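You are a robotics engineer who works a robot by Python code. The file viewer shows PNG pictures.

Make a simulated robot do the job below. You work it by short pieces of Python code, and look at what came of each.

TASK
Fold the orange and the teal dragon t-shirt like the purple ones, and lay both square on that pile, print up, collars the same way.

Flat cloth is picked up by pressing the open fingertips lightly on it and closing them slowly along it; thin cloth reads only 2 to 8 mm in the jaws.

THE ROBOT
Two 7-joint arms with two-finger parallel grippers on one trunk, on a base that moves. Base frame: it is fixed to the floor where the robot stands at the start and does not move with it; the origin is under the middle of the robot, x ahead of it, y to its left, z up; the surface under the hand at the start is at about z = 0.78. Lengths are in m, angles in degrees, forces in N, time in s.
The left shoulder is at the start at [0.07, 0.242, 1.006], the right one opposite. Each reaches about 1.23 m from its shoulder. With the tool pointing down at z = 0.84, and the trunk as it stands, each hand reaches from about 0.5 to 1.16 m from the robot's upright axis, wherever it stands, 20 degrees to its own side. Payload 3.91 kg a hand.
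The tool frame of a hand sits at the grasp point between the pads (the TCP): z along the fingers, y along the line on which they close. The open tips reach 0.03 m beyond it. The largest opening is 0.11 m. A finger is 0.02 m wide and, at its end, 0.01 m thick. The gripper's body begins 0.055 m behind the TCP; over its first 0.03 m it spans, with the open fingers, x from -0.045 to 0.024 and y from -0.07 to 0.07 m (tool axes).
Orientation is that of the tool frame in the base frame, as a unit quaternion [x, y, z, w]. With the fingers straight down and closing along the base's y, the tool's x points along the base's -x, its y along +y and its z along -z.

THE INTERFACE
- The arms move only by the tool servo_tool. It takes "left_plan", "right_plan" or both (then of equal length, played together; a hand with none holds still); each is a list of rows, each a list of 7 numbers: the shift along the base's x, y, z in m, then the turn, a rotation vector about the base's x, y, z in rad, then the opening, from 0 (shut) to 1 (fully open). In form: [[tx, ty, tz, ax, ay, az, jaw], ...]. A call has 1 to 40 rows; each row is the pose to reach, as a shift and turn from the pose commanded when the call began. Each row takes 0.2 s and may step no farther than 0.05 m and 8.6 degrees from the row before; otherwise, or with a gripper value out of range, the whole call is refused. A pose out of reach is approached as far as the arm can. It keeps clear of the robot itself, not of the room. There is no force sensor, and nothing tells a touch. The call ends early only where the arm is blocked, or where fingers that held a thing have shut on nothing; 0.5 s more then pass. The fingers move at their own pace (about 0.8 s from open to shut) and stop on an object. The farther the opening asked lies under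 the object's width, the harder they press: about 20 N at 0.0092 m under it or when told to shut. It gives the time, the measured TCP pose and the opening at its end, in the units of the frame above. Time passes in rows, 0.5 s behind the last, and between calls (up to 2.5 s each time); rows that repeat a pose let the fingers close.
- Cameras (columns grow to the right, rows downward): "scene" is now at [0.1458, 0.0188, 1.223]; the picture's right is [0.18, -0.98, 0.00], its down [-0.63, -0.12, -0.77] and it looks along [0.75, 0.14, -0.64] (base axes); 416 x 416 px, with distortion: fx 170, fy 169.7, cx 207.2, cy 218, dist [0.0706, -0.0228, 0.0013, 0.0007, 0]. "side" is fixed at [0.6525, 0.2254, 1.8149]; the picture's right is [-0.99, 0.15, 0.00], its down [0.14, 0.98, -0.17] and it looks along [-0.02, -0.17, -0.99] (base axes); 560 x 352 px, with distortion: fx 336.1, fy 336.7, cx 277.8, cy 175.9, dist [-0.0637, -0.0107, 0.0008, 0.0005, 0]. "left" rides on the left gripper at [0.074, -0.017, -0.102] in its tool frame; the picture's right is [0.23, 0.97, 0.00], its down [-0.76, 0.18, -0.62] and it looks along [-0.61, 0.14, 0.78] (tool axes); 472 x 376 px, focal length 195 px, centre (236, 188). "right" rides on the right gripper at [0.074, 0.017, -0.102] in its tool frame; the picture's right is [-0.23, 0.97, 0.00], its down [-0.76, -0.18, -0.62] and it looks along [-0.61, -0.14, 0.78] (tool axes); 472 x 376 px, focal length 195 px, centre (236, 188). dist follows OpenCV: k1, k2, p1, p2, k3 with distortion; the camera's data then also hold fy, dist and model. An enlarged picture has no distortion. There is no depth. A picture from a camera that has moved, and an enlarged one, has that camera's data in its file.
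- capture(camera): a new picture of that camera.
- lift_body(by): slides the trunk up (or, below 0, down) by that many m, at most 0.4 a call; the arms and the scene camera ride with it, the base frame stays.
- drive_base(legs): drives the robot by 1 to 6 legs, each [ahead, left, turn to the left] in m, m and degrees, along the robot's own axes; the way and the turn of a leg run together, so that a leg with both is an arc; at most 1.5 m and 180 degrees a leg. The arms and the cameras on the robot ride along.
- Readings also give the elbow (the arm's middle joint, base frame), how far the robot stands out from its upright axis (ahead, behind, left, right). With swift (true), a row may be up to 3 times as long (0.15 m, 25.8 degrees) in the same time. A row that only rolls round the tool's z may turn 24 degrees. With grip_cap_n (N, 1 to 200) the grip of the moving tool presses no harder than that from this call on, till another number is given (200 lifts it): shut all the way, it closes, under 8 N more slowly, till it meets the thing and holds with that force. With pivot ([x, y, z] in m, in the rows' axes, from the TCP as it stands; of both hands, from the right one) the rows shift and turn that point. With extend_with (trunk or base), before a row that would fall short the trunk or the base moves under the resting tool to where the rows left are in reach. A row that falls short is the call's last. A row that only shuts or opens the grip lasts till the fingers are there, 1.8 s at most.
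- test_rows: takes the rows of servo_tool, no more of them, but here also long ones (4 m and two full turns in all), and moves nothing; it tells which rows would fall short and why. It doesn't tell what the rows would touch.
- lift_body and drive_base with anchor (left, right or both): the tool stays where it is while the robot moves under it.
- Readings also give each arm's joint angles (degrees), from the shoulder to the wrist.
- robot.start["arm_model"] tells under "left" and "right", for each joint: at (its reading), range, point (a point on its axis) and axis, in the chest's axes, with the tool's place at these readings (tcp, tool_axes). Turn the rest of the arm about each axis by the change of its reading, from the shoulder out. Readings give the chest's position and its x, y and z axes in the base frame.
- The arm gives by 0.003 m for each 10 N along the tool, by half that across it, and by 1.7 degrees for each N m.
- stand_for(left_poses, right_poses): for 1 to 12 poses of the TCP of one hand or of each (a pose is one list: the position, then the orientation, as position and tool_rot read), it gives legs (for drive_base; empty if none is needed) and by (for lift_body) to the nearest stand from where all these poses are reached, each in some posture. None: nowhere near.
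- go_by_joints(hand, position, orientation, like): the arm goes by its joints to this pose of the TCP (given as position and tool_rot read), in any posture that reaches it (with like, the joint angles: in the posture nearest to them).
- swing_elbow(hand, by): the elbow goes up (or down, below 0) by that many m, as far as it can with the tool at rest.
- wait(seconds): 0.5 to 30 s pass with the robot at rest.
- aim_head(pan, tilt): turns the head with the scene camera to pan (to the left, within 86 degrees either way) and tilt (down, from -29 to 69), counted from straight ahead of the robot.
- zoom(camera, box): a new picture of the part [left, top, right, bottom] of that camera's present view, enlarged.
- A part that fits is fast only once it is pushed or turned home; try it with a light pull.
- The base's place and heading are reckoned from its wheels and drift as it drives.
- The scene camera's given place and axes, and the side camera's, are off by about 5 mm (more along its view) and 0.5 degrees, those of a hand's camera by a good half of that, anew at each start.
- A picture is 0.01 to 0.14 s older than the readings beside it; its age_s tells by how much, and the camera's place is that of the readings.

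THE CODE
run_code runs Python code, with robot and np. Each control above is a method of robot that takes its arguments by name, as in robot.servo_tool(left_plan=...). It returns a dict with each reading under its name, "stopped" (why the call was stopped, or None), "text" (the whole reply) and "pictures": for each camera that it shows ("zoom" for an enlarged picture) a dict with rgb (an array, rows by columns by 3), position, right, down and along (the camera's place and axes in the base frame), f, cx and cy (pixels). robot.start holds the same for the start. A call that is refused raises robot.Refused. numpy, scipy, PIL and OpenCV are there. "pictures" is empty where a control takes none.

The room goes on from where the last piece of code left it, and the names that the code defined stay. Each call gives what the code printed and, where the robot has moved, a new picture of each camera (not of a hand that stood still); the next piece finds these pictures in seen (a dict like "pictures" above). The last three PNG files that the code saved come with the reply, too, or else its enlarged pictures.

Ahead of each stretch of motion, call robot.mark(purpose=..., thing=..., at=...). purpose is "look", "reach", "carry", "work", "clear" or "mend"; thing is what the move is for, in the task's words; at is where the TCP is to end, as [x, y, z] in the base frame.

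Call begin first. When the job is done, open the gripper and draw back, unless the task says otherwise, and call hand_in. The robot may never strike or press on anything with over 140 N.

Request:
begin()

```text
The code runs in /workdir/runs/start0.
time_s: 0.0
left_position: [0.5123, 0.4992, 1.0477]
left_tool_rot: [0.0, 1.0, 0.0, 0.0]
left_grip_width: 0.1102
left_joint angles: [8.7, 107.2, 10.6, 124.0, 114.8, -95.7, 35.5]
left_elbow: [0.081, 0.757, 1.176]
right_position: [0.7723, -0.1159, 1.082]
right_tool_rot: [0.001, 1.0, -0.003, 0.0]
right_grip_width: 0.1102
right_joint angles: [114.8, 35.8, -94.7, 95.5, -69.4, 97.8, -119.6]
right_elbow: [0.489, -0.529, 1.196]
trunk travel left (down, up): [-0.451, 0.489]
robot x, y, heading: [0.0029, -0.0002, -0.2]
stands out: [0.83, 0.27, 0.86, 0.61]
chest position: [0.0075, 0.0024, 1.0054]
chest axes: [[1.0, -0.0002, -0.0075], [0.0002, 1.0, -0.0024], [0.0075, 0.0024, 1.0]]
head pan, tilt: [10.4, 39.4]
at 0 s; pictures: scene, right, left, side
```

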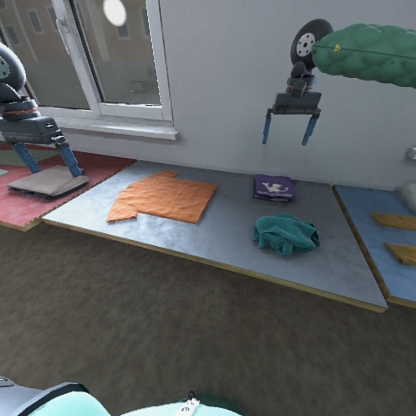

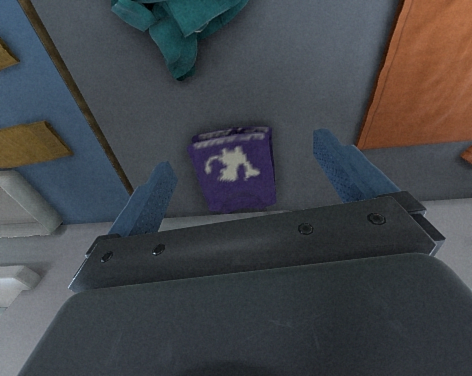

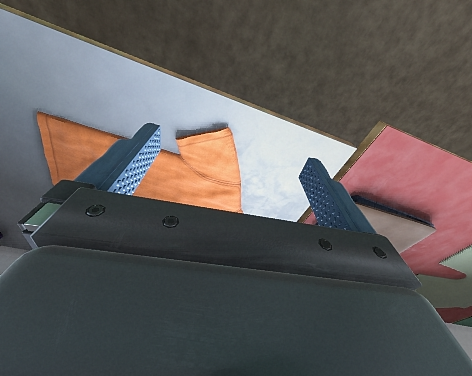

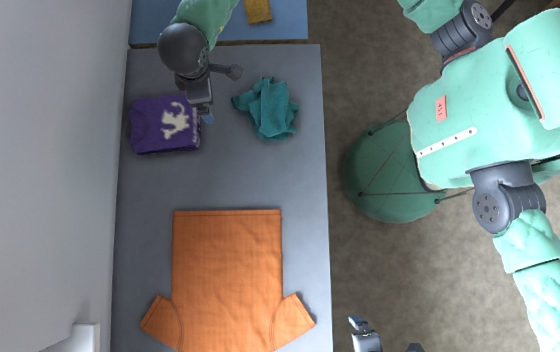

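```python
print(robot.start.keys())
for k,v in robot.start['pictures'].items():
    print(k,{a:(b if a!='rgb' else b.shape) for a,b in v.items()})
print(robot.start['arm_model'])
z1=robot.zoom(camera='side',box=[110,70,230,180])
z2=robot.zoom(camera='side',box=[210,55,320,160])
z3=robot.zoom(camera='right',box=[170,110,300,230])
```

```text
dict_keys(['stopped', 'text', 'time_s', 'left_position', 'left_tool_rot', 'left_grip_width', 'left_joint angles', 'left_elbow', 'right_position', 'right_tool_rot', 'right_grip_width', 'right_joint angles', 'right_elbow', 'trunk travel left (down, up)', 'robot x, y, heading', 'stands out', 'chest position', 'chest axes', 'head pan, tilt', 'pictures', 'arm_model'])
scene {'position': array([0.1458, 0.0188, 1.223 ]), 'right': array([ 0.1805, -0.9836,  0.001 ]), 'down': array([-0.6307, -0.1165, -0.7673]), 'along': array([ 0.7548,  0.1379, -0.6413]), 'f': 170.0, 'cx': 207.2, 'cy': 218.0, 'fy': 169.7, 'dist': array([ 0.0706, -0.0228,  0.0013,  0.0007,  0.    ]), 'model': 'radial', 'age_s': 0.023, 'rgb': (416, 416, 3)}
right {'position': array([ 0.6982, -0.0984,  1.1846]), 'right': array([ 0.229 ,  0.9734, -0.0056]), 'down': array([ 0.7618, -0.1756,  0.6236]), 'along': array([ 0.606 , -0.1471, -0.7817]), 'f': 195.4, 'cx': 236.0, 'cy': 188.0, 'age_s': 0.025, 'rgb': (376, 472, 3)}
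left {'position': array([0.4381, 0.4827, 1.15  ]), 'right': array([-2.263e-01,  9.740e-01, -9.000e-04]), 'down': array([0.7619, 0.1777, 0.6228]), 'along': array([ 0.6068,  0.1402, -0.7824]), 'f': 195.4, 'cx': 236.0, 'cy': 188.0, 'age_s': 0.027, 'rgb': (376, 472, 3)}
side {'position': array([0.6525, 0.2254, 1.8149]), 'right': array([-0.9893,  0.146 ,  0.    ]), 'down': array([ 0.144 ,  0.9754, -0.1669]), 'along': array([-0.0244, -0.1651, -0.986 ]), 'f': 336.1, 'cx': 277.8, 'cy': 175.9, 'fy': 336.7, 'dist': array([-0.0637, -0.0107,  0.0008,  0.0005,  0.    ]), 'model': 'radial', 'age_s': 0.044, 'rgb': (352, 560, 3)}
{'left': {'at': [8.67, 107.19, 10.58, 123.98, 114.77, -95.68, 35.53], 'range': [[-66.0, 170.0], [-23.0, 147.0], [-147.0, 147.0], [2.0, 144.0], [-164.0, 164.0], [-115.0, 115.0], [-172.0, 172.0]], 'point': [[0.0625, 0.1535, 0.0016], [0.0625, 0.2401, 0.0018], [0.0549, 0.395, 0.0495], [0.0722, 0.7543, 0.173], [0.2194, 0.69, 0.2061], [0.4937, 0.4934, 0.2428], [0.4945, 0.4937, 0.1878]], 'axis': [[0.0, -1.0, -0.0024], [0.9874, -0.0004, 0.158], [0.0467, -0.9546, -0.2941], [0.3297, 0.2926, -0.8976], [-0.808, 0.5791, -0.108], [-0.5815, -0.8135, -0.012], [-0.0144, -0.0044, 0.9999]], 'slides': [False, False, False, False, False, False, False], 'tcp': [0.4965, 0.4943, 0.0528], 'tool_axes': [[-0.9999, 0.0005, -0.0144], [0.0005, 1.0, 0.0044], [0.0144, 0.0044, -0.9999]]}, 'right': {'at': [114.8, 35.8, -94.67, 95.51, -69.4, 97.82, -119.64], 'range': [[-66.0, 170.0], [-23.0, 147.0], [-147.0, 147.0], [2.0, 144.0], [-164.0, 164.0], [-115.0, 115.0], [-172.0, 172.0]], 'point': [[0.0625, -0.1583, 0.0008], [0.0625, -0.2449, 0.0006], [0.1815, -0.3399, 0.0565], [0.4801, -0.5317, 0.1934], [0.5874, -0.413, 0.2295], [0.7534, -0.1209, 0.278], [0.7542, -0.1209, 0.223]], 'axis': [[0.0, -1.0,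 -0.0024], [0.4262, 0.0022, -0.9046], [0.7337, -0.5858, 0.3443], [-0.3817, 0.0638, 0.9221], [0.489, 0.8605, 0.1429], [-0.8685, 0.4956, -0.0123], [0.0141, -0.0001, -0.9999]], 'slides': [False, False, False, False, False, False, False], 'tcp': [0.7561, -0.1209, 0.088], 'tool_axes': [[-0.9999, 0.0012, -0.0141], [0.0012, 1.0, -0.0001], [0.0141, -0.0001, -0.9999]]}}
at 0 s; pictures: 002_zoom.png, 003_zoom.png, 004_zoom.png
```

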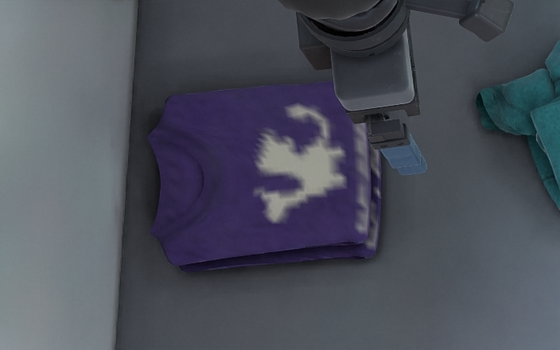

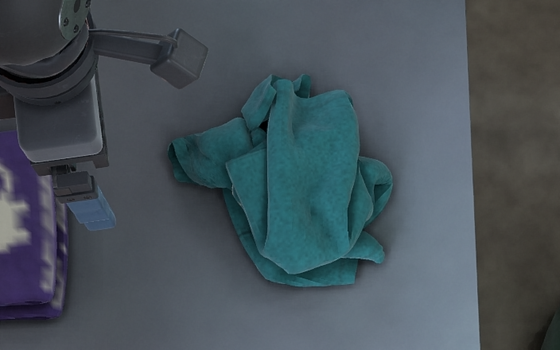

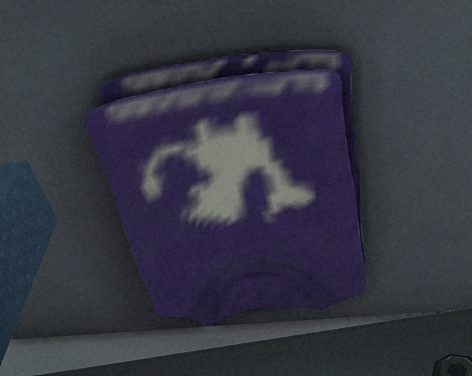

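```python
import cv2, numpy as np
from PIL import Image
from scipy.spatial.transform import Rotation as R
np.set_printoptions(precision=4,suppress=True)
def K_of(p):
    return np.array([[p['f'],0,p['cx']],[0,p.get('fy',p['f']),p['cy']],[0,0,1.]])
def D_of(p):
    return np.array(p.get('dist',np.zeros(5)),float)
def rays(p,uv):
    uv=np.array(uv,float).reshape(-1,1,2)
    n=cv2.undistortPointsIter(uv,K_of(p),D_of(p),None,None,(cv2.TERM_CRITERIA_COUNT|cv2.TERM_CRITERIA_EPS,50,1e-9)).reshape(-1,2)
    return n[:,:1]*p['right']+n[:,1:]*p['down']+p['along']
def onz(p,uv,z=0.78):
    d=rays(p,uv); o=np.array(p['position'])
    t=(z-o[2])/d[:,2]
    return o+d*t[:,None]
def proj(p,X):
    X=np.array(X,float).reshape(-1,3)-p['position']
    c=np.stack([X@p['right'],X@p['down'],X@p['along']],1)
    uv,_=cv2.projectPoints(c,np.zeros(3),np.zeros(3),K_of(p),D_of(p))
    return uv.reshape(-1,2)
def tri(lst):
    A=np.zeros((3,3));b=np.zeros(3)
    for p,uv in lst:
        d=rays(p,[uv])[0];d/=np.linalg.norm(d);M=np.eye(3)-np.outer(d,d);A+=M;b+=M@p['position']
    X=np.linalg.solve(A,b)
    return X,[proj(p,X)[0]-uv for p,uv in lst]
def ortho(p,xr,yr,z=0.78,res=0.001,grid=0.05,name=None,gain=1.0):
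    # image up = +x, left = +y
    xs=np.arange(xr[1],xr[0],-res); ys=np.arange(yr[1],yr[0],-res)
    Y,X=np.meshgrid(ys,xs)
    P=np.stack([X.ravel(),Y.ravel(),np.full(X.size,z)],1)-p['position']
    c=np.stack([P@p['right'],P@p['down'],P@p['along']],1)
    ok=c[:,2]>0.01
    x=c[:,0]/c[:,2];y=c[:,1]/c[:,2];d=D_of(p);r2=x*x+y*y
    ok&=r2<(4 if d.any() else 100)
    rad=1+d[0]*r2+d[1]*r2*r2
    xd=x*rad+2*d[2]*x*y+d[3]*(r2+2*x*x); yd=y*rad+d[2]*(r2+2*y*y)+2*d[3]*x*y
    u=np.where(ok,p['f']*xd+p['cx'],-10).reshape(X.shape).astype(np.float32); v=np.where(ok,p.get('fy',p['f'])*yd+p['cy'],-10).reshape(X.shape).astype(np.float32)
    im=cv2.remap(np.ascontiguousarray(p['rgb']),u,v,cv2.INTER_CUBIC)
    im=np.clip(im.astype(float)*gain,0,255).astype(np.uint8)
    if grid:
        ov=im.copy()
        for gx in np.arange(np.ceil(xr[0]/grid)*grid,xr[1],grid):
            r=int(round((xr[1]-gx)/res)); cv2.line(ov,(0,r),(im.shape[1],r),(255,255,255),1)
        for gy in np.arange(np.ceil(yr[0]/grid)*grid,yr[1],grid):
            cc=int(round((yr[1]-gy)/res)); cv2.line(ov,(cc,0),(cc,im.shape[0]),(255,255,255),1)
        im=cv2.addWeighted(im,0.78,ov,0.22,0)
        for gx in np.arange(np.ceil(xr[0]/grid)*grid,xr[1],grid):
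            r=int(round((xr[1]-gx)/res)); cv2.putText(im,'%.2f'%gx,(2,r-2),0,0.4,(255,255,0),1)
        for gy in np.arange(np.ceil(yr[0]/grid)*grid,yr[1],grid):
            cc=int(round((yr[1]-gy)/res)); cv2.putText(im,'%.2f'%gy,(cc+2,12),0,0.4,(255,255,0),1)
    if name: Image.fromarray(im).save(name)
    return im
S=robot.start['pictures']
ortho(S['side'],(0.4,1.2),(-0.5,0.7),name='o1.png',gain=1.3)
za=robot.zoom(camera='scene',box=[90,140,230,250])
zb=robot.zoom(camera='scene',box=[235,160,335,265])
ortho(S['scene'],(0.4,1.2),(-0.5,0.9),name='o2.png')
Image.fromarray(za['pictures']['zoom']['rgb']).resize((900,900)).save('za.png')
print({a:(b if a!='rgb' else b.shape) for a,b in za['pictures']['zoom'].items()})
```

```text
{'position': array([0.1458, 0.0188, 1.223 ]), 'right': array([ 0.1805, -0.9836,  0.001 ]), 'down': array([-0.6307, -0.1165, -0.7673]), 'along': array([ 0.7548,  0.1379, -0.6413]), 'f': 516.5, 'cx': 346.9, 'cy': 276.5, 'age_s': 0.023, 'rgb': (416, 416, 3)}
at 0 s; pictures: o1.png, o2.png, za.png
```

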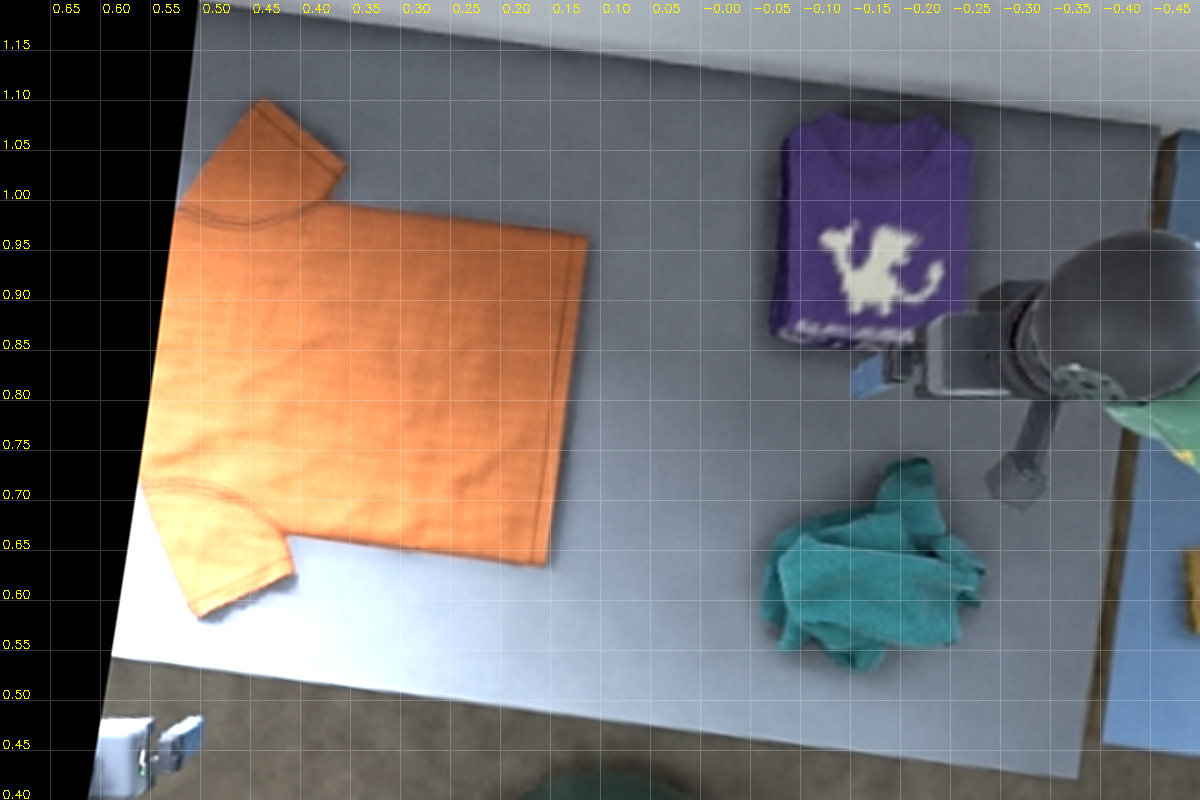

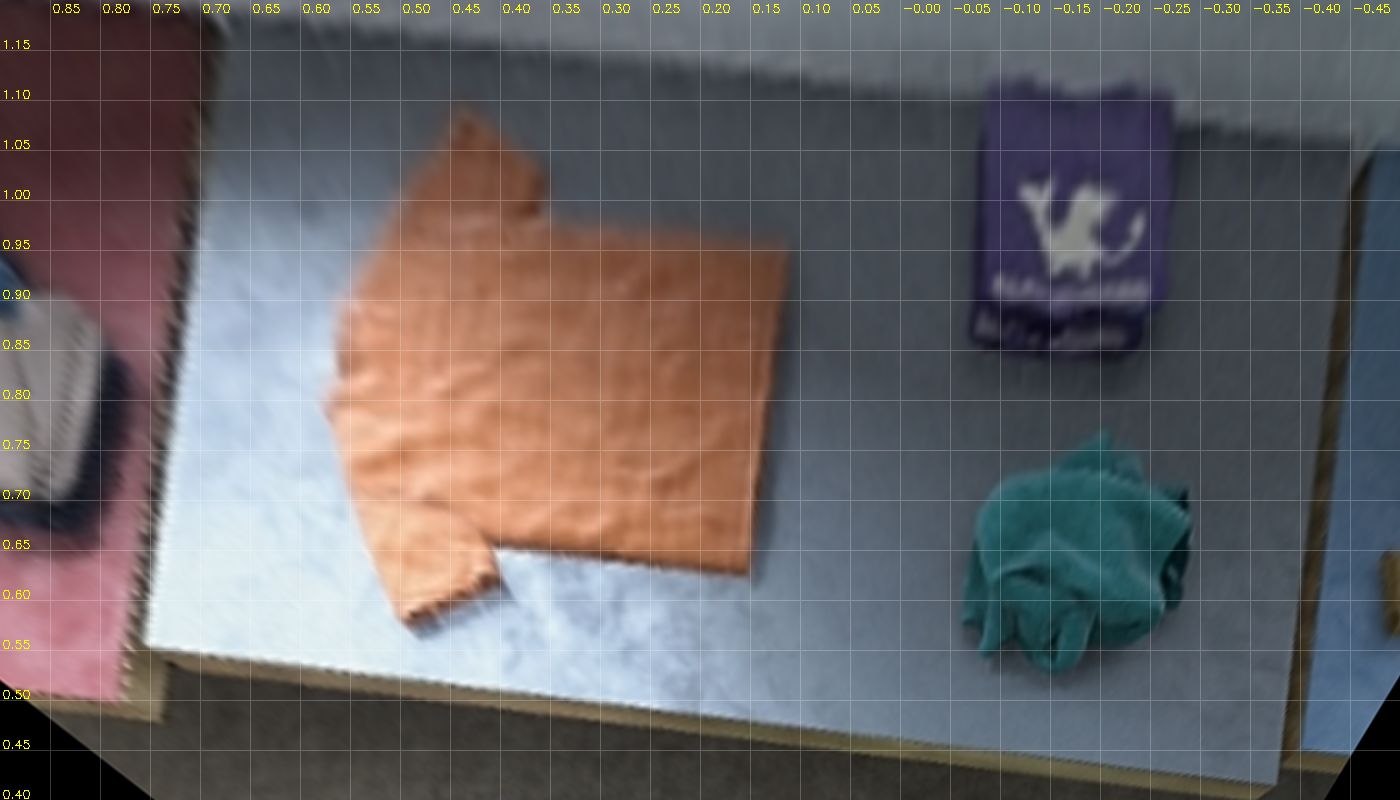

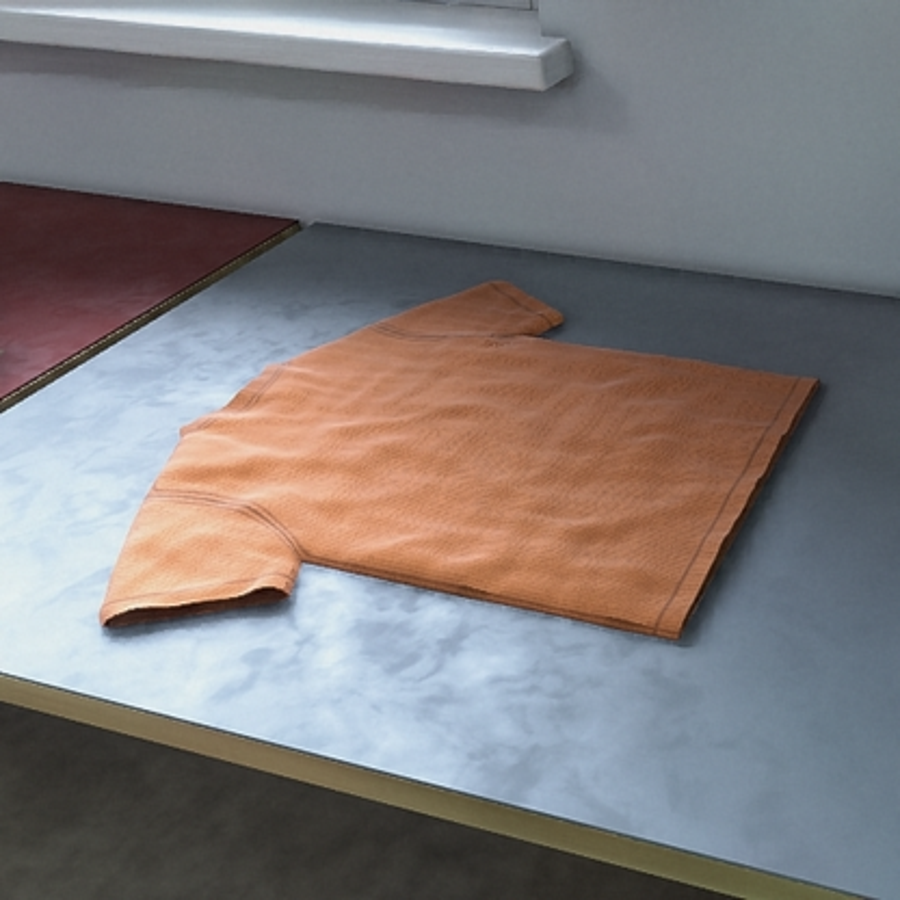

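```python
def zoom(cam,box,name=None,size=None,gain=1.0):
    p=robot.zoom(camera=cam,box=box)['pictures']['zoom']
    if name:
        im=Image.fromarray(np.clip(p['rgb'].astype(float)*gain,0,255).astype(np.uint8))
        if size: im=im.resize((int(im.width*size),int(im.height*size)),Image.BICUBIC)
        im.save(name)
    return p
zp=zoom('scene',[243,160,303,220],'a.png',2,2.0)
zt=zoom('scene',[245,195,325,275],'b.png',2,1.8)
zs=zoom('side',[118,90,215,165],'c.png',2,1.8)
```

```text
at 0 s; pictures: a.png, b.png, c.png
```

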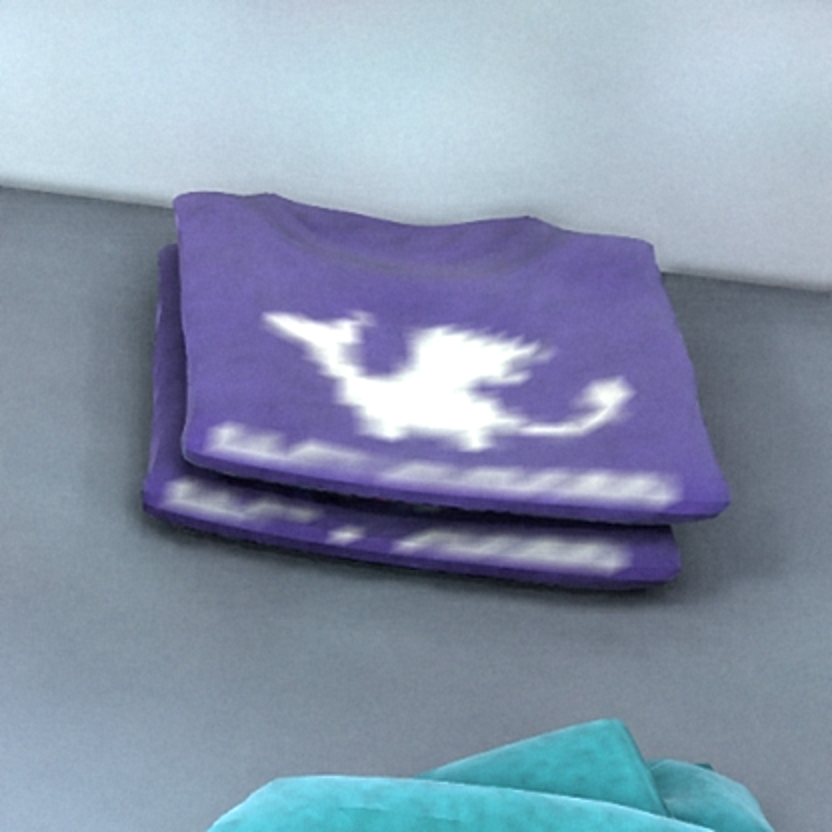

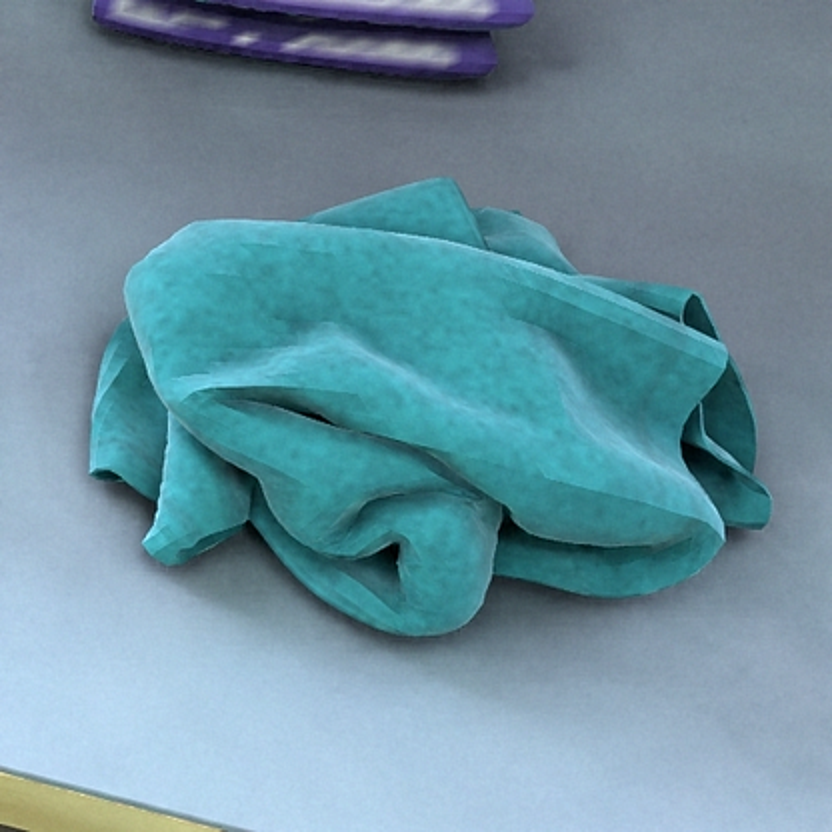

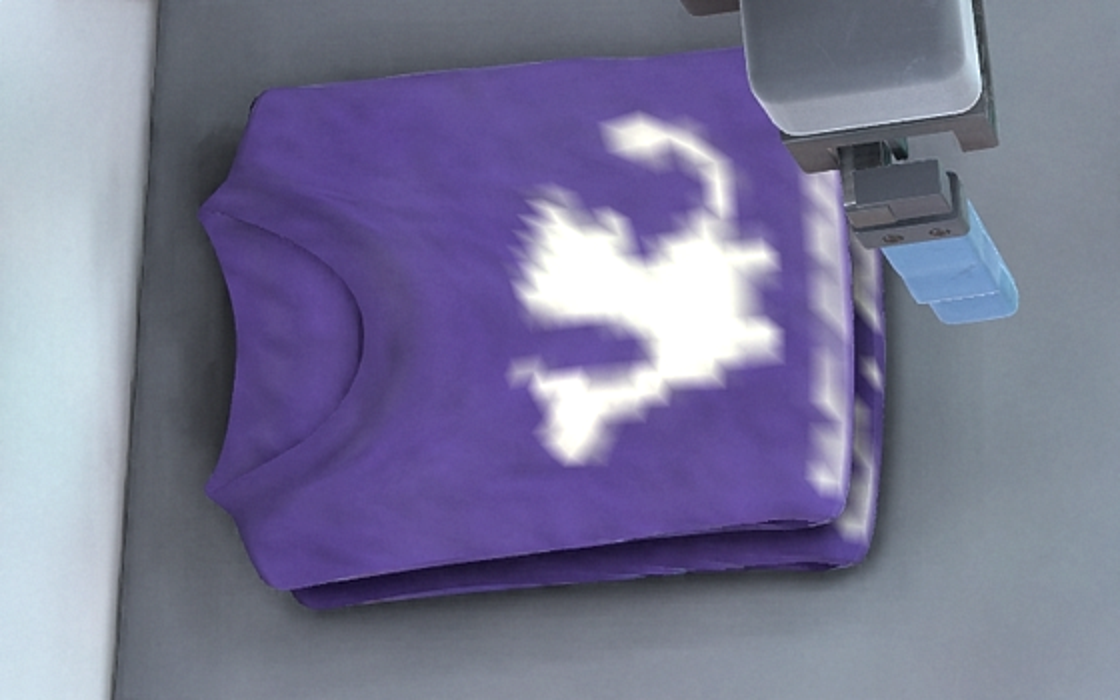

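```python
h=lambda u,v:np.array([u,v])/2
for n,a,b in [('NL',h(183,455),h(843,515)),('FL',h(177,197),h(278,588)),('FR',h(652,243),h(262,92)),('colL',h(272,194),h(207,491)),('colR',h(530,216),h(200,212)),('lowNL',h(143,500),h(866,560)),('snout',h(268,318),h(572,462))]:
    print(n,tri([(zp,a),(zs,b)]))
zo_s=zoom('side',[130,195,330,352],'a.png',2)
zo_c=zoom('scene',[98,150,225,240],'b.png',2.5)
print(zo_s['rgb'].shape,zo_c['rgb'].shape)
```

```text
NL (array([ 0.8657, -0.0794,  0.7996]), [array([-0.1334, -0.0623]), array([ 0.0411, -0.0595])])
FL (array([ 1.0573, -0.0818,  0.803 ]), [array([-1.1261,  0.1401]), array([-0.2309, -1.181 ])])
FR (array([ 1.0492, -0.2599,  0.8034]), [array([-1.2171,  0.1721]), array([-0.0995, -1.1781])])
colL (array([ 1.0814, -0.1214,  0.7965]), [array([-0.9573,  0.1095]), array([-0.1677, -0.9942])])
colR (array([ 1.0757, -0.2206,  0.7986]), [array([-0.2531, -0.0433]), array([ 0.0256, -0.1932])])
lowNL (array([ 0.8633, -0.0684,  0.7818]), [array([-1.2587,  0.1326]), array([-0.2042, -1.1244])])
snout (array([ 0.9533, -0.1099,  0.8074]), [array([-1.4022,  0.1863]), array([-0.2206, -1.3518])])
(350, 560, 3) (416, 416, 3)
at 0 s; pictures: a.png, b.png
```

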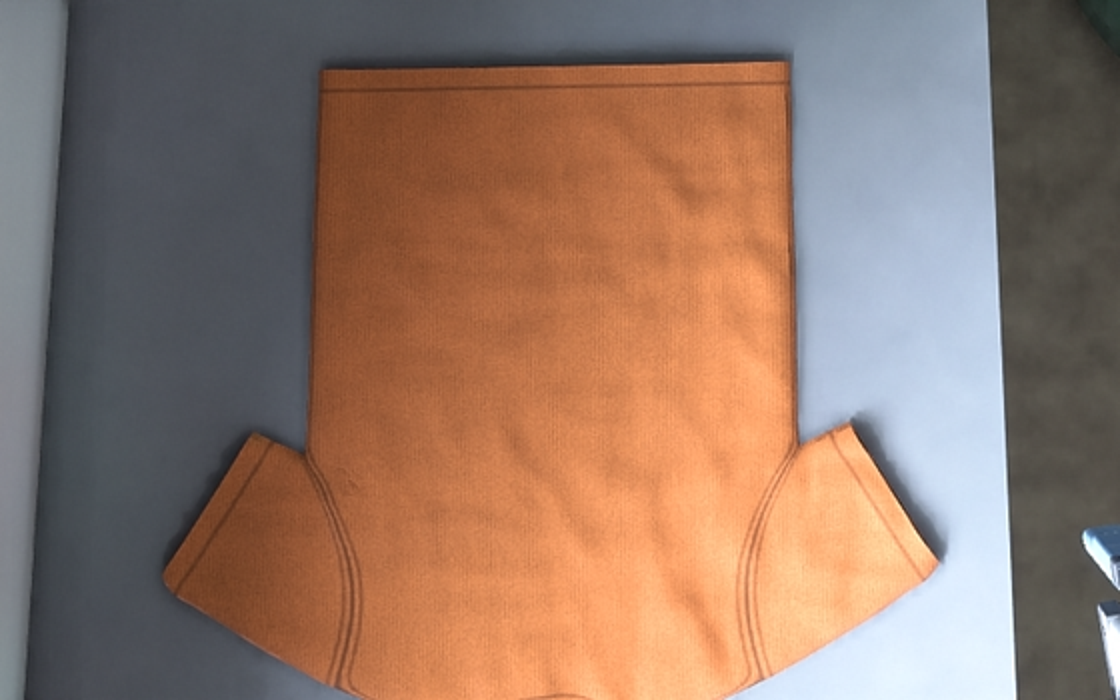

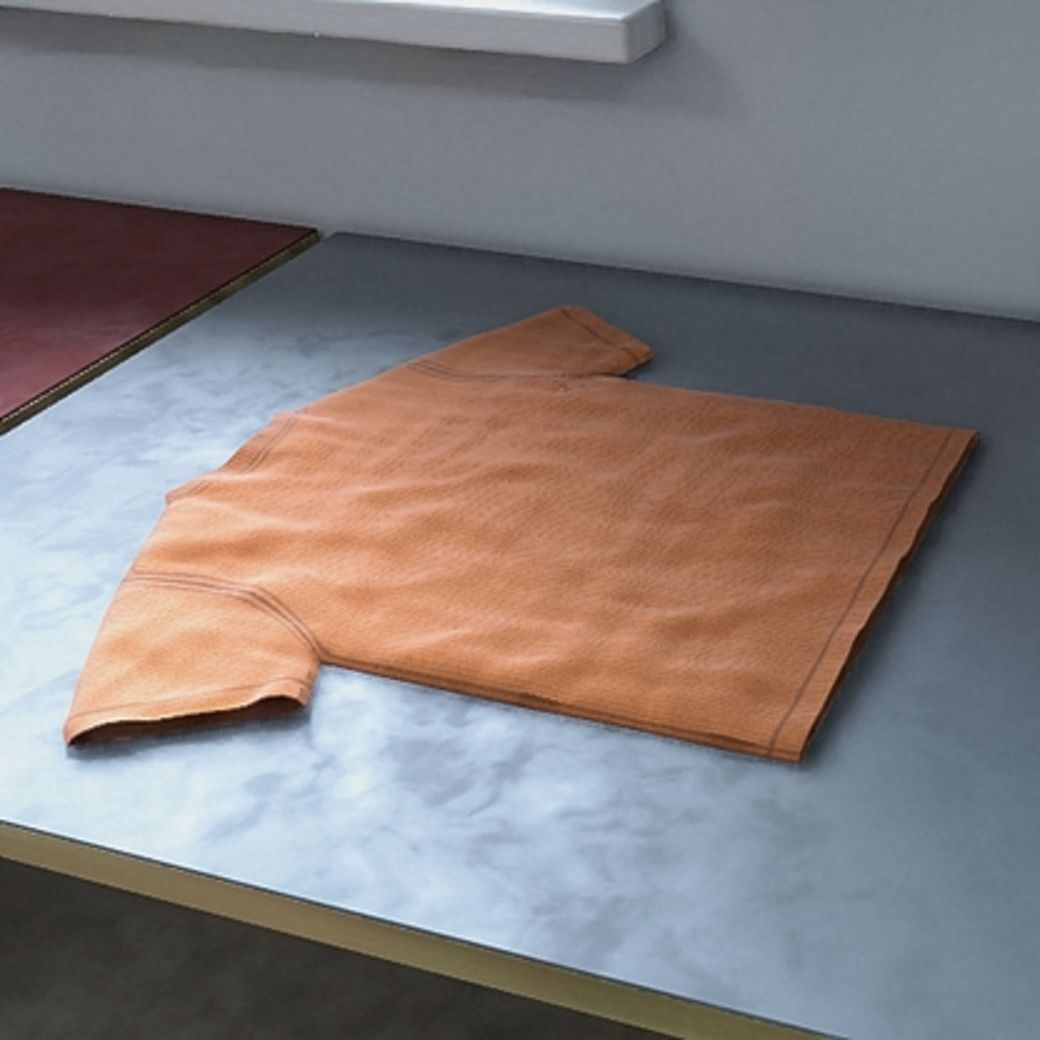

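```python
O={}
for n,a,b in [('hemN',(802,757),(790,63)),('hemF',(978,432),(321,70)),('pitN',(320,658),(798,447)),('pitF',(620,376),(306,453)),('slvN_out',(66,738),(940,562)),('slvN_in',(307,703),(850,424)),('slvF_out',(563,307),(164,580)),('slvF_in',(654,354),(254,433))]:
    X,e=tri([(zo_c,np.array(a)/2.5),(zo_s,np.array(b)/2)]);O[n]=X
    print(n,X,e)
for n,a in [('colN',(166,494)),('colF',(279,413)),('shN',(124,578)),('shF',(408,364))]:
    O[n]=onz(zo_c,[np.array(a)/2.5],0.775)[0];print(n,O[n])
c1=zoom('side',[295,25,345,65],'a.png',1)
c2=zoom('scene',[365,285,405,325],'b.png',1.5)
c3=zoom('left',[20,90,260,240],'c.png',2)
```

```text
hemN [0.6324 0.1542 0.7727] [array([-2.845 ,  0.3415]), array([-1.0216, -2.1054])]
hemF [0.9666 0.1122 0.7693] [array([-0.3582,  0.0154]), array([-0.1087, -0.3467])]
pitN [0.666  0.4178 0.7697] [array([-1.6643,  0.1218]), array([-0.9014, -1.1944])]
pitF [1.0037 0.3712 0.7668] [array([-1.9772,  0.1278]), array([-1.0942, -2.1949])]
slvN_out [0.5817 0.5052 0.7728] [array([-1.9857,  0.1582]), array([-1.1073, -1.188 ])]
slvN_in [0.6288 0.4066 0.771 ] [array([-2.9047,  0.2529]), array([-1.5529, -1.9789])]
slvF_out [1.1048 0.4445 0.7675] [array([ 1.162 , -0.1313]), array([0.7602, 1.4708])]
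slvF_in [1.0363 0.3544 0.7694] [array([-0.6983,  0.0275]), array([-0.3689, -0.7747])]
colN [0.7926 0.5797 0.775 ]
colF [0.8983 0.5642 0.775 ]
shN [0.7077 0.5525 0.775 ]
shF [0.9798 0.512  0.775 ]
at 0 s; pictures: a.png, b.png, c.png
```

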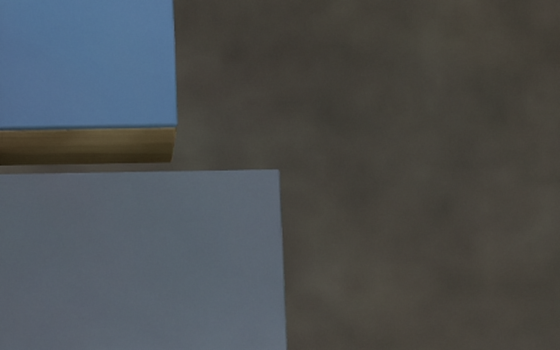

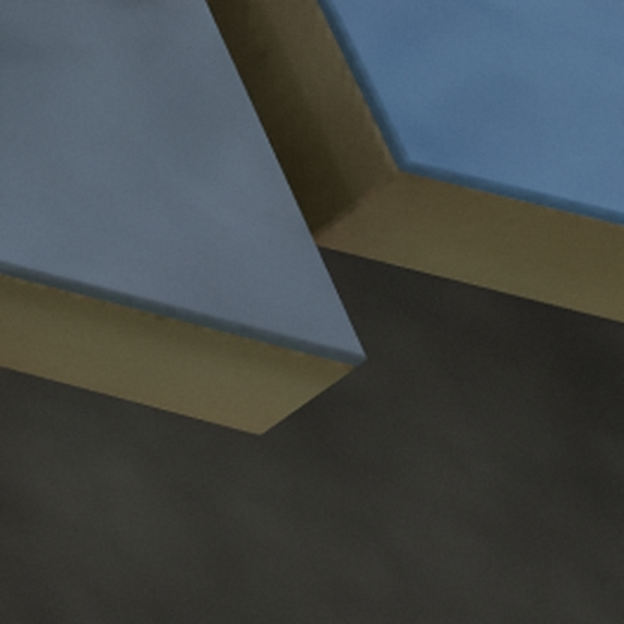

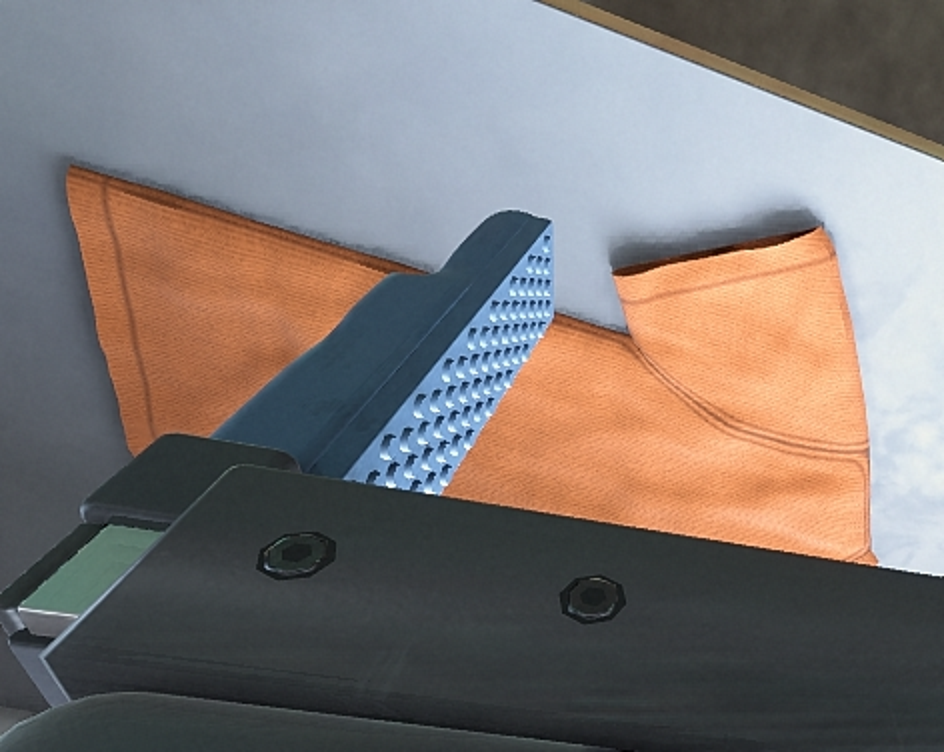

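```python
print('table corner',tri([(c1,(279,170)),(c2,np.array((364,356))/1.5)]))
for n,a,b,c in [('hemN',(802,757),(790,63),(69,167)),('slvN_out',(66,738),(940,562),(823,227)),('slvN_in',(307,703),(850,424),(613,273))]:
    print(n,'L+side',tri([(c3,np.array(c)/2),(zo_s,np.array(b)/2)]))
    print(n,'L+scene',tri([(c3,np.array(c)/2),(zo_c,np.array(a)/2.5)]))
r1=zoom('right',[330,90,470,200],'a.png',2,1.5)
s1=zoom('side',[335,305,395,350],'b.png',1.5)
s2=zoom('scene',[250,105,330,160],'c.png',2,1.5)
```

```text
table corner (array([ 0.4175, -0.3787,  0.7749]), [array([ 1.0408, -4.0789]), array([-9.2423, -1.3905])])
hemN L+side (array([0.6306, 0.1576, 0.7866]), [array([1.3393, 1.2147]), array([ 0.6639, -0.5754])])
hemN L+scene (array([0.6328, 0.1497, 0.7763]), [array([ 1.4632, -1.9507]), array([ 0.8086, -1.7054])])
slvN_out L+side (array([0.5807, 0.5031, 0.7827]), [array([0.9486, 0.8513]), array([ 0.235 , -0.9867])])
slvN_out L+scene (array([0.5831, 0.5028, 0.773 ]), [array([ 0.4308, -0.5848]), array([ 0.4704, -0.4431])])
slvN_in L+side (array([0.6265, 0.4052, 0.7874]), [array([1.3311, 1.3217]), array([ 0.5951, -1.2375])])
slvN_in L+scene (array([0.6306, 0.4017, 0.773 ]), [array([ 1.1088, -1.693 ]), array([ 1.0257, -1.3972])])
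at 0 s; pictures: a.png, b.png, c.png
```

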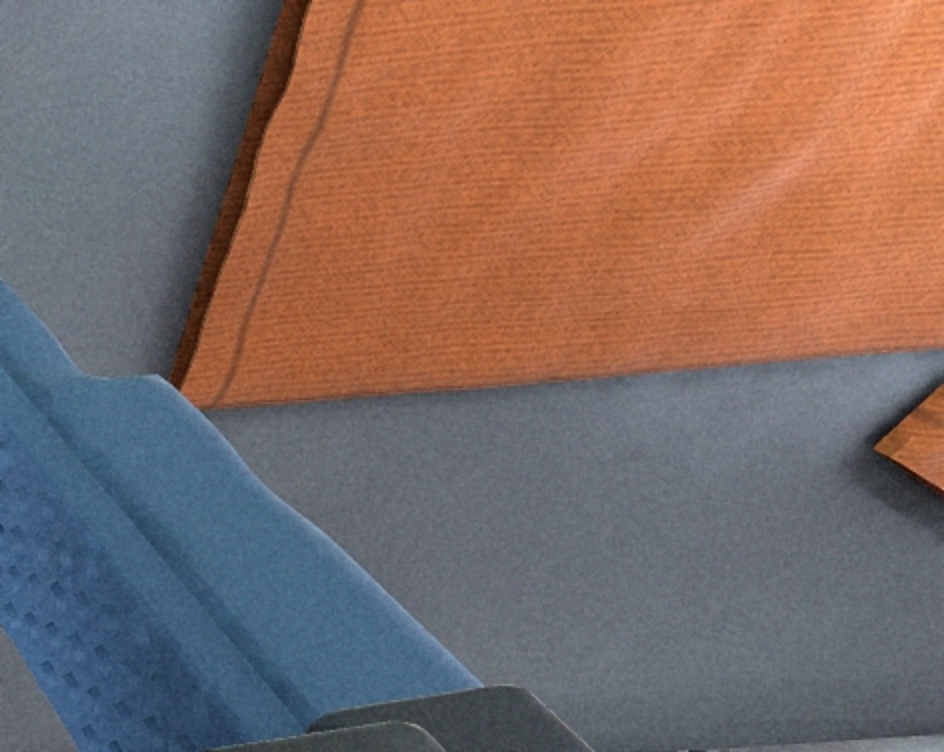

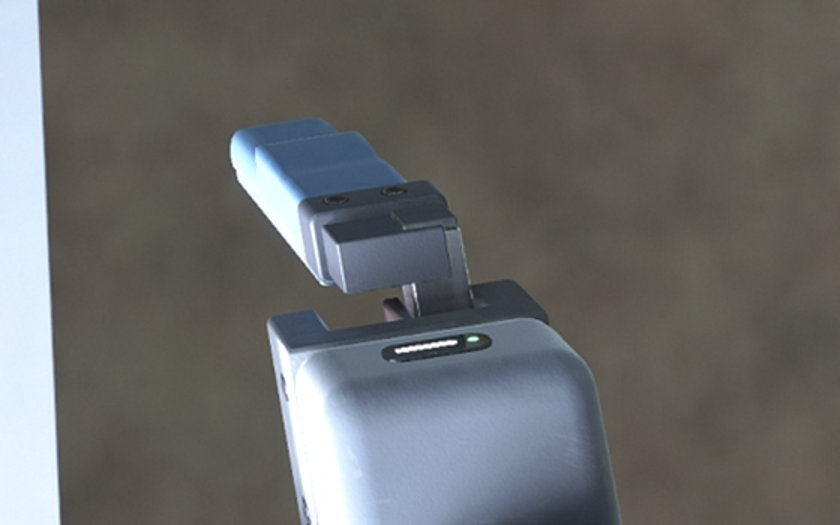

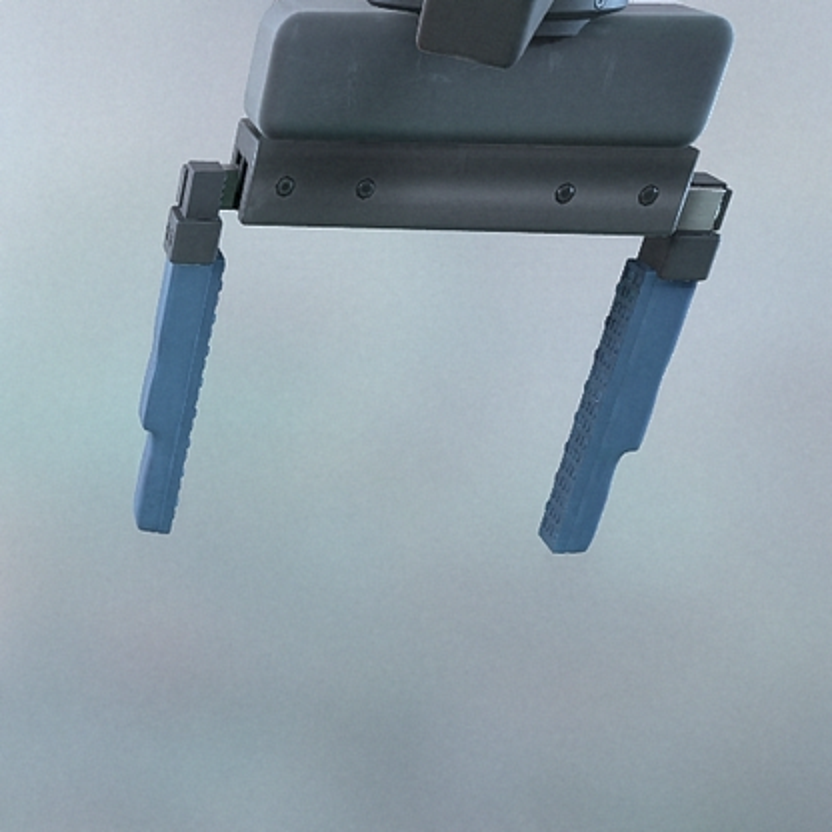

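```python
w1=zoom('side',[45,300,125,352],'a.png',1.5)
w2=zoom('scene',[145,105,205,165],'b.png',2)
w3=zoom('side',[180,85,240,135],'c.png',1.5,1.5)
```

```text
at 0 s; pictures: a.png, b.png, c.png
```

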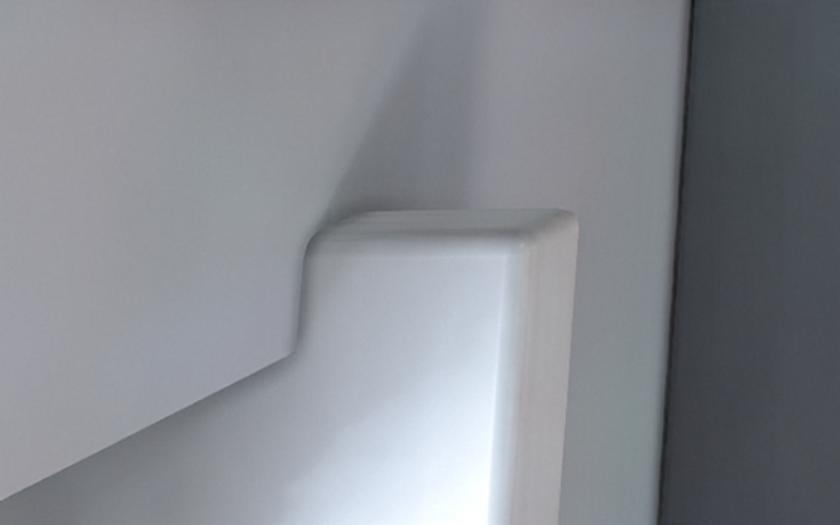

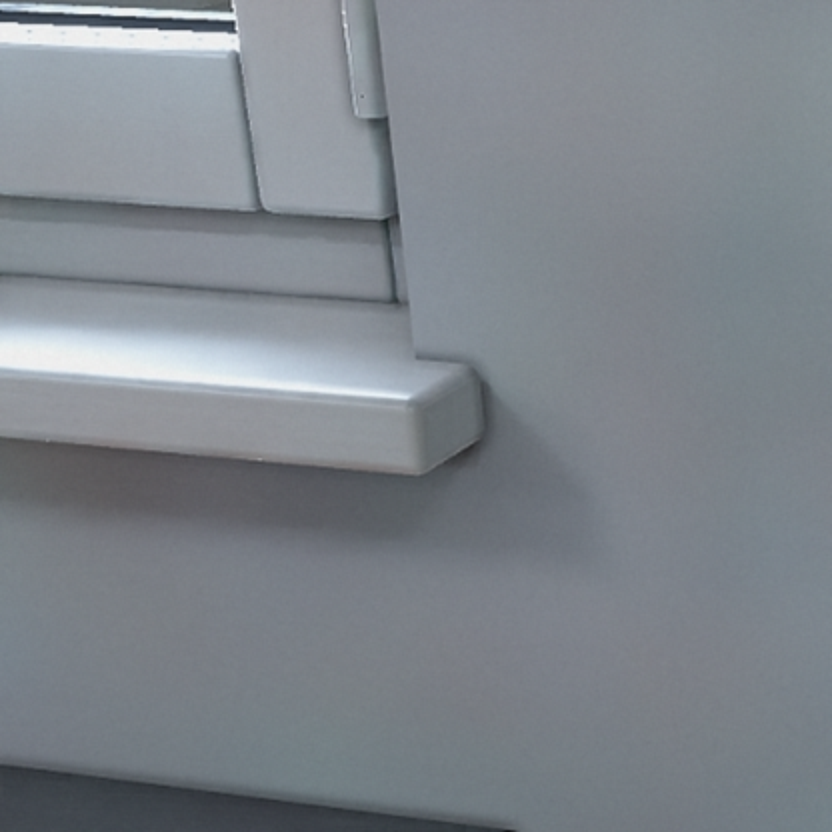

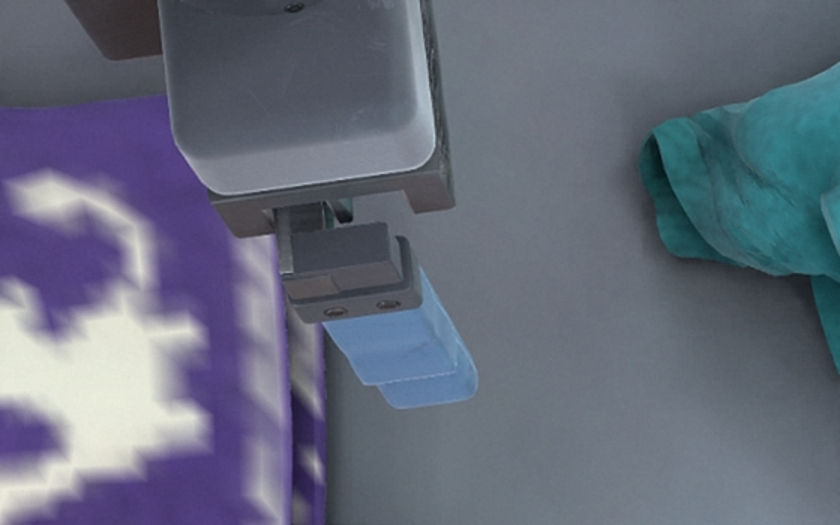

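```python
print('sill top front',tri([(w1,np.array((520,240))/1.5),(w2,np.array((415,403))/2)]))
print('sill bottom front',tri([(w1,np.array((577,218))/1.5),(w2,np.array((420,474))/2)]))
print('sill top wall',tri([(w1,np.array((296,352))/1.5),(w2,np.array((415,359))/2)]))
st=robot.start
def tool_pts(hand,pts,st):
    return np.array(st[hand+'_position'])+R.from_quat(st[hand+'_tool_rot']).apply(pts)
print('right tip in side',proj(w3,tool_pts('right',[[0.01,0.065,0.03],[-0.01,0.065,0.03]],st))*1.5)
print('left tip in side',proj(s1,tool_pts('left',[[0.01,-0.065,0.03],[-0.01,-0.065,0.03]],st))*1.5)
print('right tips in scene',proj(s2,tool_pts('right',[[0.01,0.065,0.03],[0.01,0.055,0.03],[0.01,-0.055,0.03],[0.01,-0.065,0.03]],st))*2)
# table edges from the side camera
im=S['side']['rgb'].astype(float)
E=[]
for r in range(60,345,15):
    row=im[r-1:r+2,305:345,2].mean(0); g=np.diff(row); i=np.argmin(g)
    w=-g[i-1:i+2]; c=305+i+0.5+(w[2]-w[0])/w.sum(); E.append((c,r))
E=onz(S['side'],E,0.777); k=np.polyfit(E[:,1],E[:,0],1);print('near edge',k,np.degrees(np.arctan(k[0])))
E=[]
for r in list(range(55,100,8))+list(range(170,345,15)):
    row=im[r-1:r+2,100:140,1].mean(0); g=np.diff(row); i=np.argmin(g)
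    E.append((100+i+0.5,r))
E=onz(S['side'],E,0.777); k=np.polyfit(E[:,1],E[:,0],1);print('far edge',k,np.degrees(np.arctan(k[0])))
print(robot.stand_for.__doc__)
```

```text
sill top front (array([1.1372, 0.3852, 0.9628]), [array([-0.7338, -1.6489]), array([-0.977 , -0.0258])])
sill bottom front (array([1.1364, 0.3865, 0.9358]), [array([-1.0221, -2.2804]), array([-1.3482,  0.0043])])
sill top wall (array([1.198 , 0.4052, 0.9643]), [array([-0.3924, -0.8945]), array([-0.5305, -0.0585])])
right tip in side [[475.5836 395.8318]
 [388.9632 407.8757]]
left tip in side [[317.6582 108.6395]
 [222.2196 123.6009]]
right tips in scene [[134.3226 506.2821]
 [167.752  507.908 ]
 [547.0001 526.3529]
 [582.5605 528.0824]]
near edge [0.129  0.4683] 7.348831748791026
far edge [0.1307 1.1356] 7.444992017586812
None
at 0 s; pictures: none, as the robot has not moved
```

```python
from scipy.optimize import least_squares
TH=np.radians(-7.4); Uh=np.array([np.cos(TH),np.sin(TH),0]); Vh=np.array([-np.sin(TH),np.cos(TH),0])
def corr(p,x):
    # x: rot (cam axes) , trans (cam axes)
    M=np.stack([p['right'],p['down'],p['along']],1); U_,_,Vt=np.linalg.svd(M); M=U_@Vt
    M2=M@R.from_rotvec(x[:3]).as_matrix()
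    q=dict(p); q['right'],q['down'],q['along']=M2.T; q['position']=np.array(p['position'])+M@x[3:]
    return q
def corr_z(p,base,x):
    # zoom pictures share axes with the base camera
    return corr(p,x)
print(zp['along'],S['scene']['along'],zs['along'],S['side']['along'])
r0=z3['pictures']['zoom']
A=lambda a,s:np.array(a,float)/s
ties=[
 [('scene',zp,A((183,455),2)),('side',zs,A((843,515),2))],
 [('scene',zp,A((177,197),2)),('side',zs,A((278,588),2))],
 [('scene',zp,A((652,243),2)),('side',zs,A((262,92),2)),('right',r0,A((157,314),1))],
 [('scene',zp,A((272,194),2)),('side',zs,A((207,491),2))],
 [('scene',zp,A((530,216),2)),('side',zs,A((200,212),2))],
 [('scene',zp,A((268,318),2)),('side',zs,A((572,462),2)),('right',r0,A((314,194),1))],
 [('scene',zo_c,A((802,757),2.5)),('side',zo_s,A((790,63),2)),('left',c3,A((69,167),2))],
 [('scene',zo_c,A((66,738),2.5)),('side',zo_s,A((940,562),2)),('left',c3,A((823,227),2))],
 [('scene',zo_c,A((307,703),2.5)),('side',zo_s,A((850,424),2)),('left',c3,A((613,273),2))],
 [('scene',zo_c,A((978,432),2.5)),('side',zo_s,A((321,70),2))],
 [('scene',zo_c,A((654,354),2.5)),('side',zo_s,A((254,433),2)),('right',r1,A((875,448),2))],
 [('scene',zo_c,A((563,307),2.5)),('side',zo_s,A((164,580),2))],
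 [('scene',c2,A((364,356),1.5)),('side',c1,A((279,170),1))],
 [('scene',w2,A((420,474),2)),('side',w1,A((577,218),1.5))],
]
known=[('side',w3,tool_pts('right',[[0,0.065,0.03]],st)[0],A((435,402),1.5)),
 ('side',s1,tool_pts('left',[[0,-0.065,0.03]],st)[0],A((280,122),1.5)),
 ('scene',s2,tool_pts('right',[[0.01,0.06,0.03]],st)[0],A((153,532),2)),
 ('scene',s2,tool_pts('right',[[0.01,-0.06,0.03]],st)[0],A((571,553),2))]
cams=['scene','side','left','right']
X0=np.array([tri([(p,uv) for _,p,uv in t])[0] for t in ties])
def res(x):
    C={c:x[6*i:6*i+6] for i,c in enumerate(cams)}; P=x[24:].reshape(-1,3); r=[]
    for c in cams:
        k=1 if c in('scene','side') else 0.55
        r+=list(C[c][:3]/np.radians(0.35*k))+list(C[c][3:]/(np.array([0.003,0.003,0.006])*k))
    for t,X in zip(ties,P):
        for c,p,uv in t:
            d=np.linalg.norm(X-p['position']); r+=list((proj(corr(p,C[c]),X)[0]-uv)/p['f']*d/0.001)
    for c,p,X,uv in known:
        d=np.linalg.norm(X-p['position']); r+=list((proj(corr(p,C[c]),X)[0]-uv)/p['f']*d/0.0012)
    r+=list((P[6:12,2]-P[6:12,2].mean())/0.002)+[(P[12,2]+0.004-P[6:12,2].mean())/0.002]
    return np.array(r)
sol=least_squares(res,np.r_[np.zeros(24),X0.ravel()],x_scale=0.001)
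CAL={c:sol.x[6*i:6*i+6] for i,c in enumerate(cams)}
for c in cams: print(c,np.degrees(CAL[c][:3]),CAL[c][3:]*1000)
P=sol.x[24:].reshape(-1,3);print(np.c_[P,P@Uh,P@Vh]);print(sol.cost,np.abs(sol.fun).max())
```

```text
[ 0.7548  0.1379 -0.6413] [ 0.7548  0.1379 -0.6413] [-0.0244 -0.1651 -0.986 ] [-0.0244 -0.1651 -0.986 ]
scene [0.2964 0.1348 0.1605] [-4.6083 -4.1738 -0.3788]
side [ 0.1126 -0.126  -0.0631] [0.4661 0.7546 1.1231]
left [-0.0774 -0.003   0.0301] [-0.1846  0.6775  2.8276]
right [-0.0825 -0.005  -0.1813] [-1.3047  0.8697 -2.5114]
[[ 0.8654 -0.0768  0.8088  0.8681  0.0353]
 [ 1.0548 -0.0792  0.8136  1.0562  0.0573]
 [ 1.0476 -0.2566  0.8128  1.0719 -0.1195]
 [ 1.0788 -0.1186  0.807   1.0851  0.0214]
 [ 1.0737 -0.2173  0.8084  1.0928 -0.0772]
 [ 0.9516 -0.1067  0.8174  0.9574  0.0168]
 [ 0.6335  0.1551  0.7824  0.6083  0.2354]
 [ 0.5825  0.5019  0.7836  0.513   0.5727]
 [ 0.6293  0.404   0.7827  0.572   0.4817]
 [ 0.9641  0.1132  0.7812  0.9415  0.2365]
 [ 1.0326  0.3523  0.7822  0.9786  0.4824]
 [ 1.0987  0.4406  0.7821  1.0328  0.5784]
 [ 0.4209 -0.3773  0.7776  0.466  -0.32  ]
 [ 1.1301  0.384   0.9477  1.0712  0.5264]]
27.4610970843646 3.460420881942953
at 0 s; pictures: none, as the robot has not moved
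```

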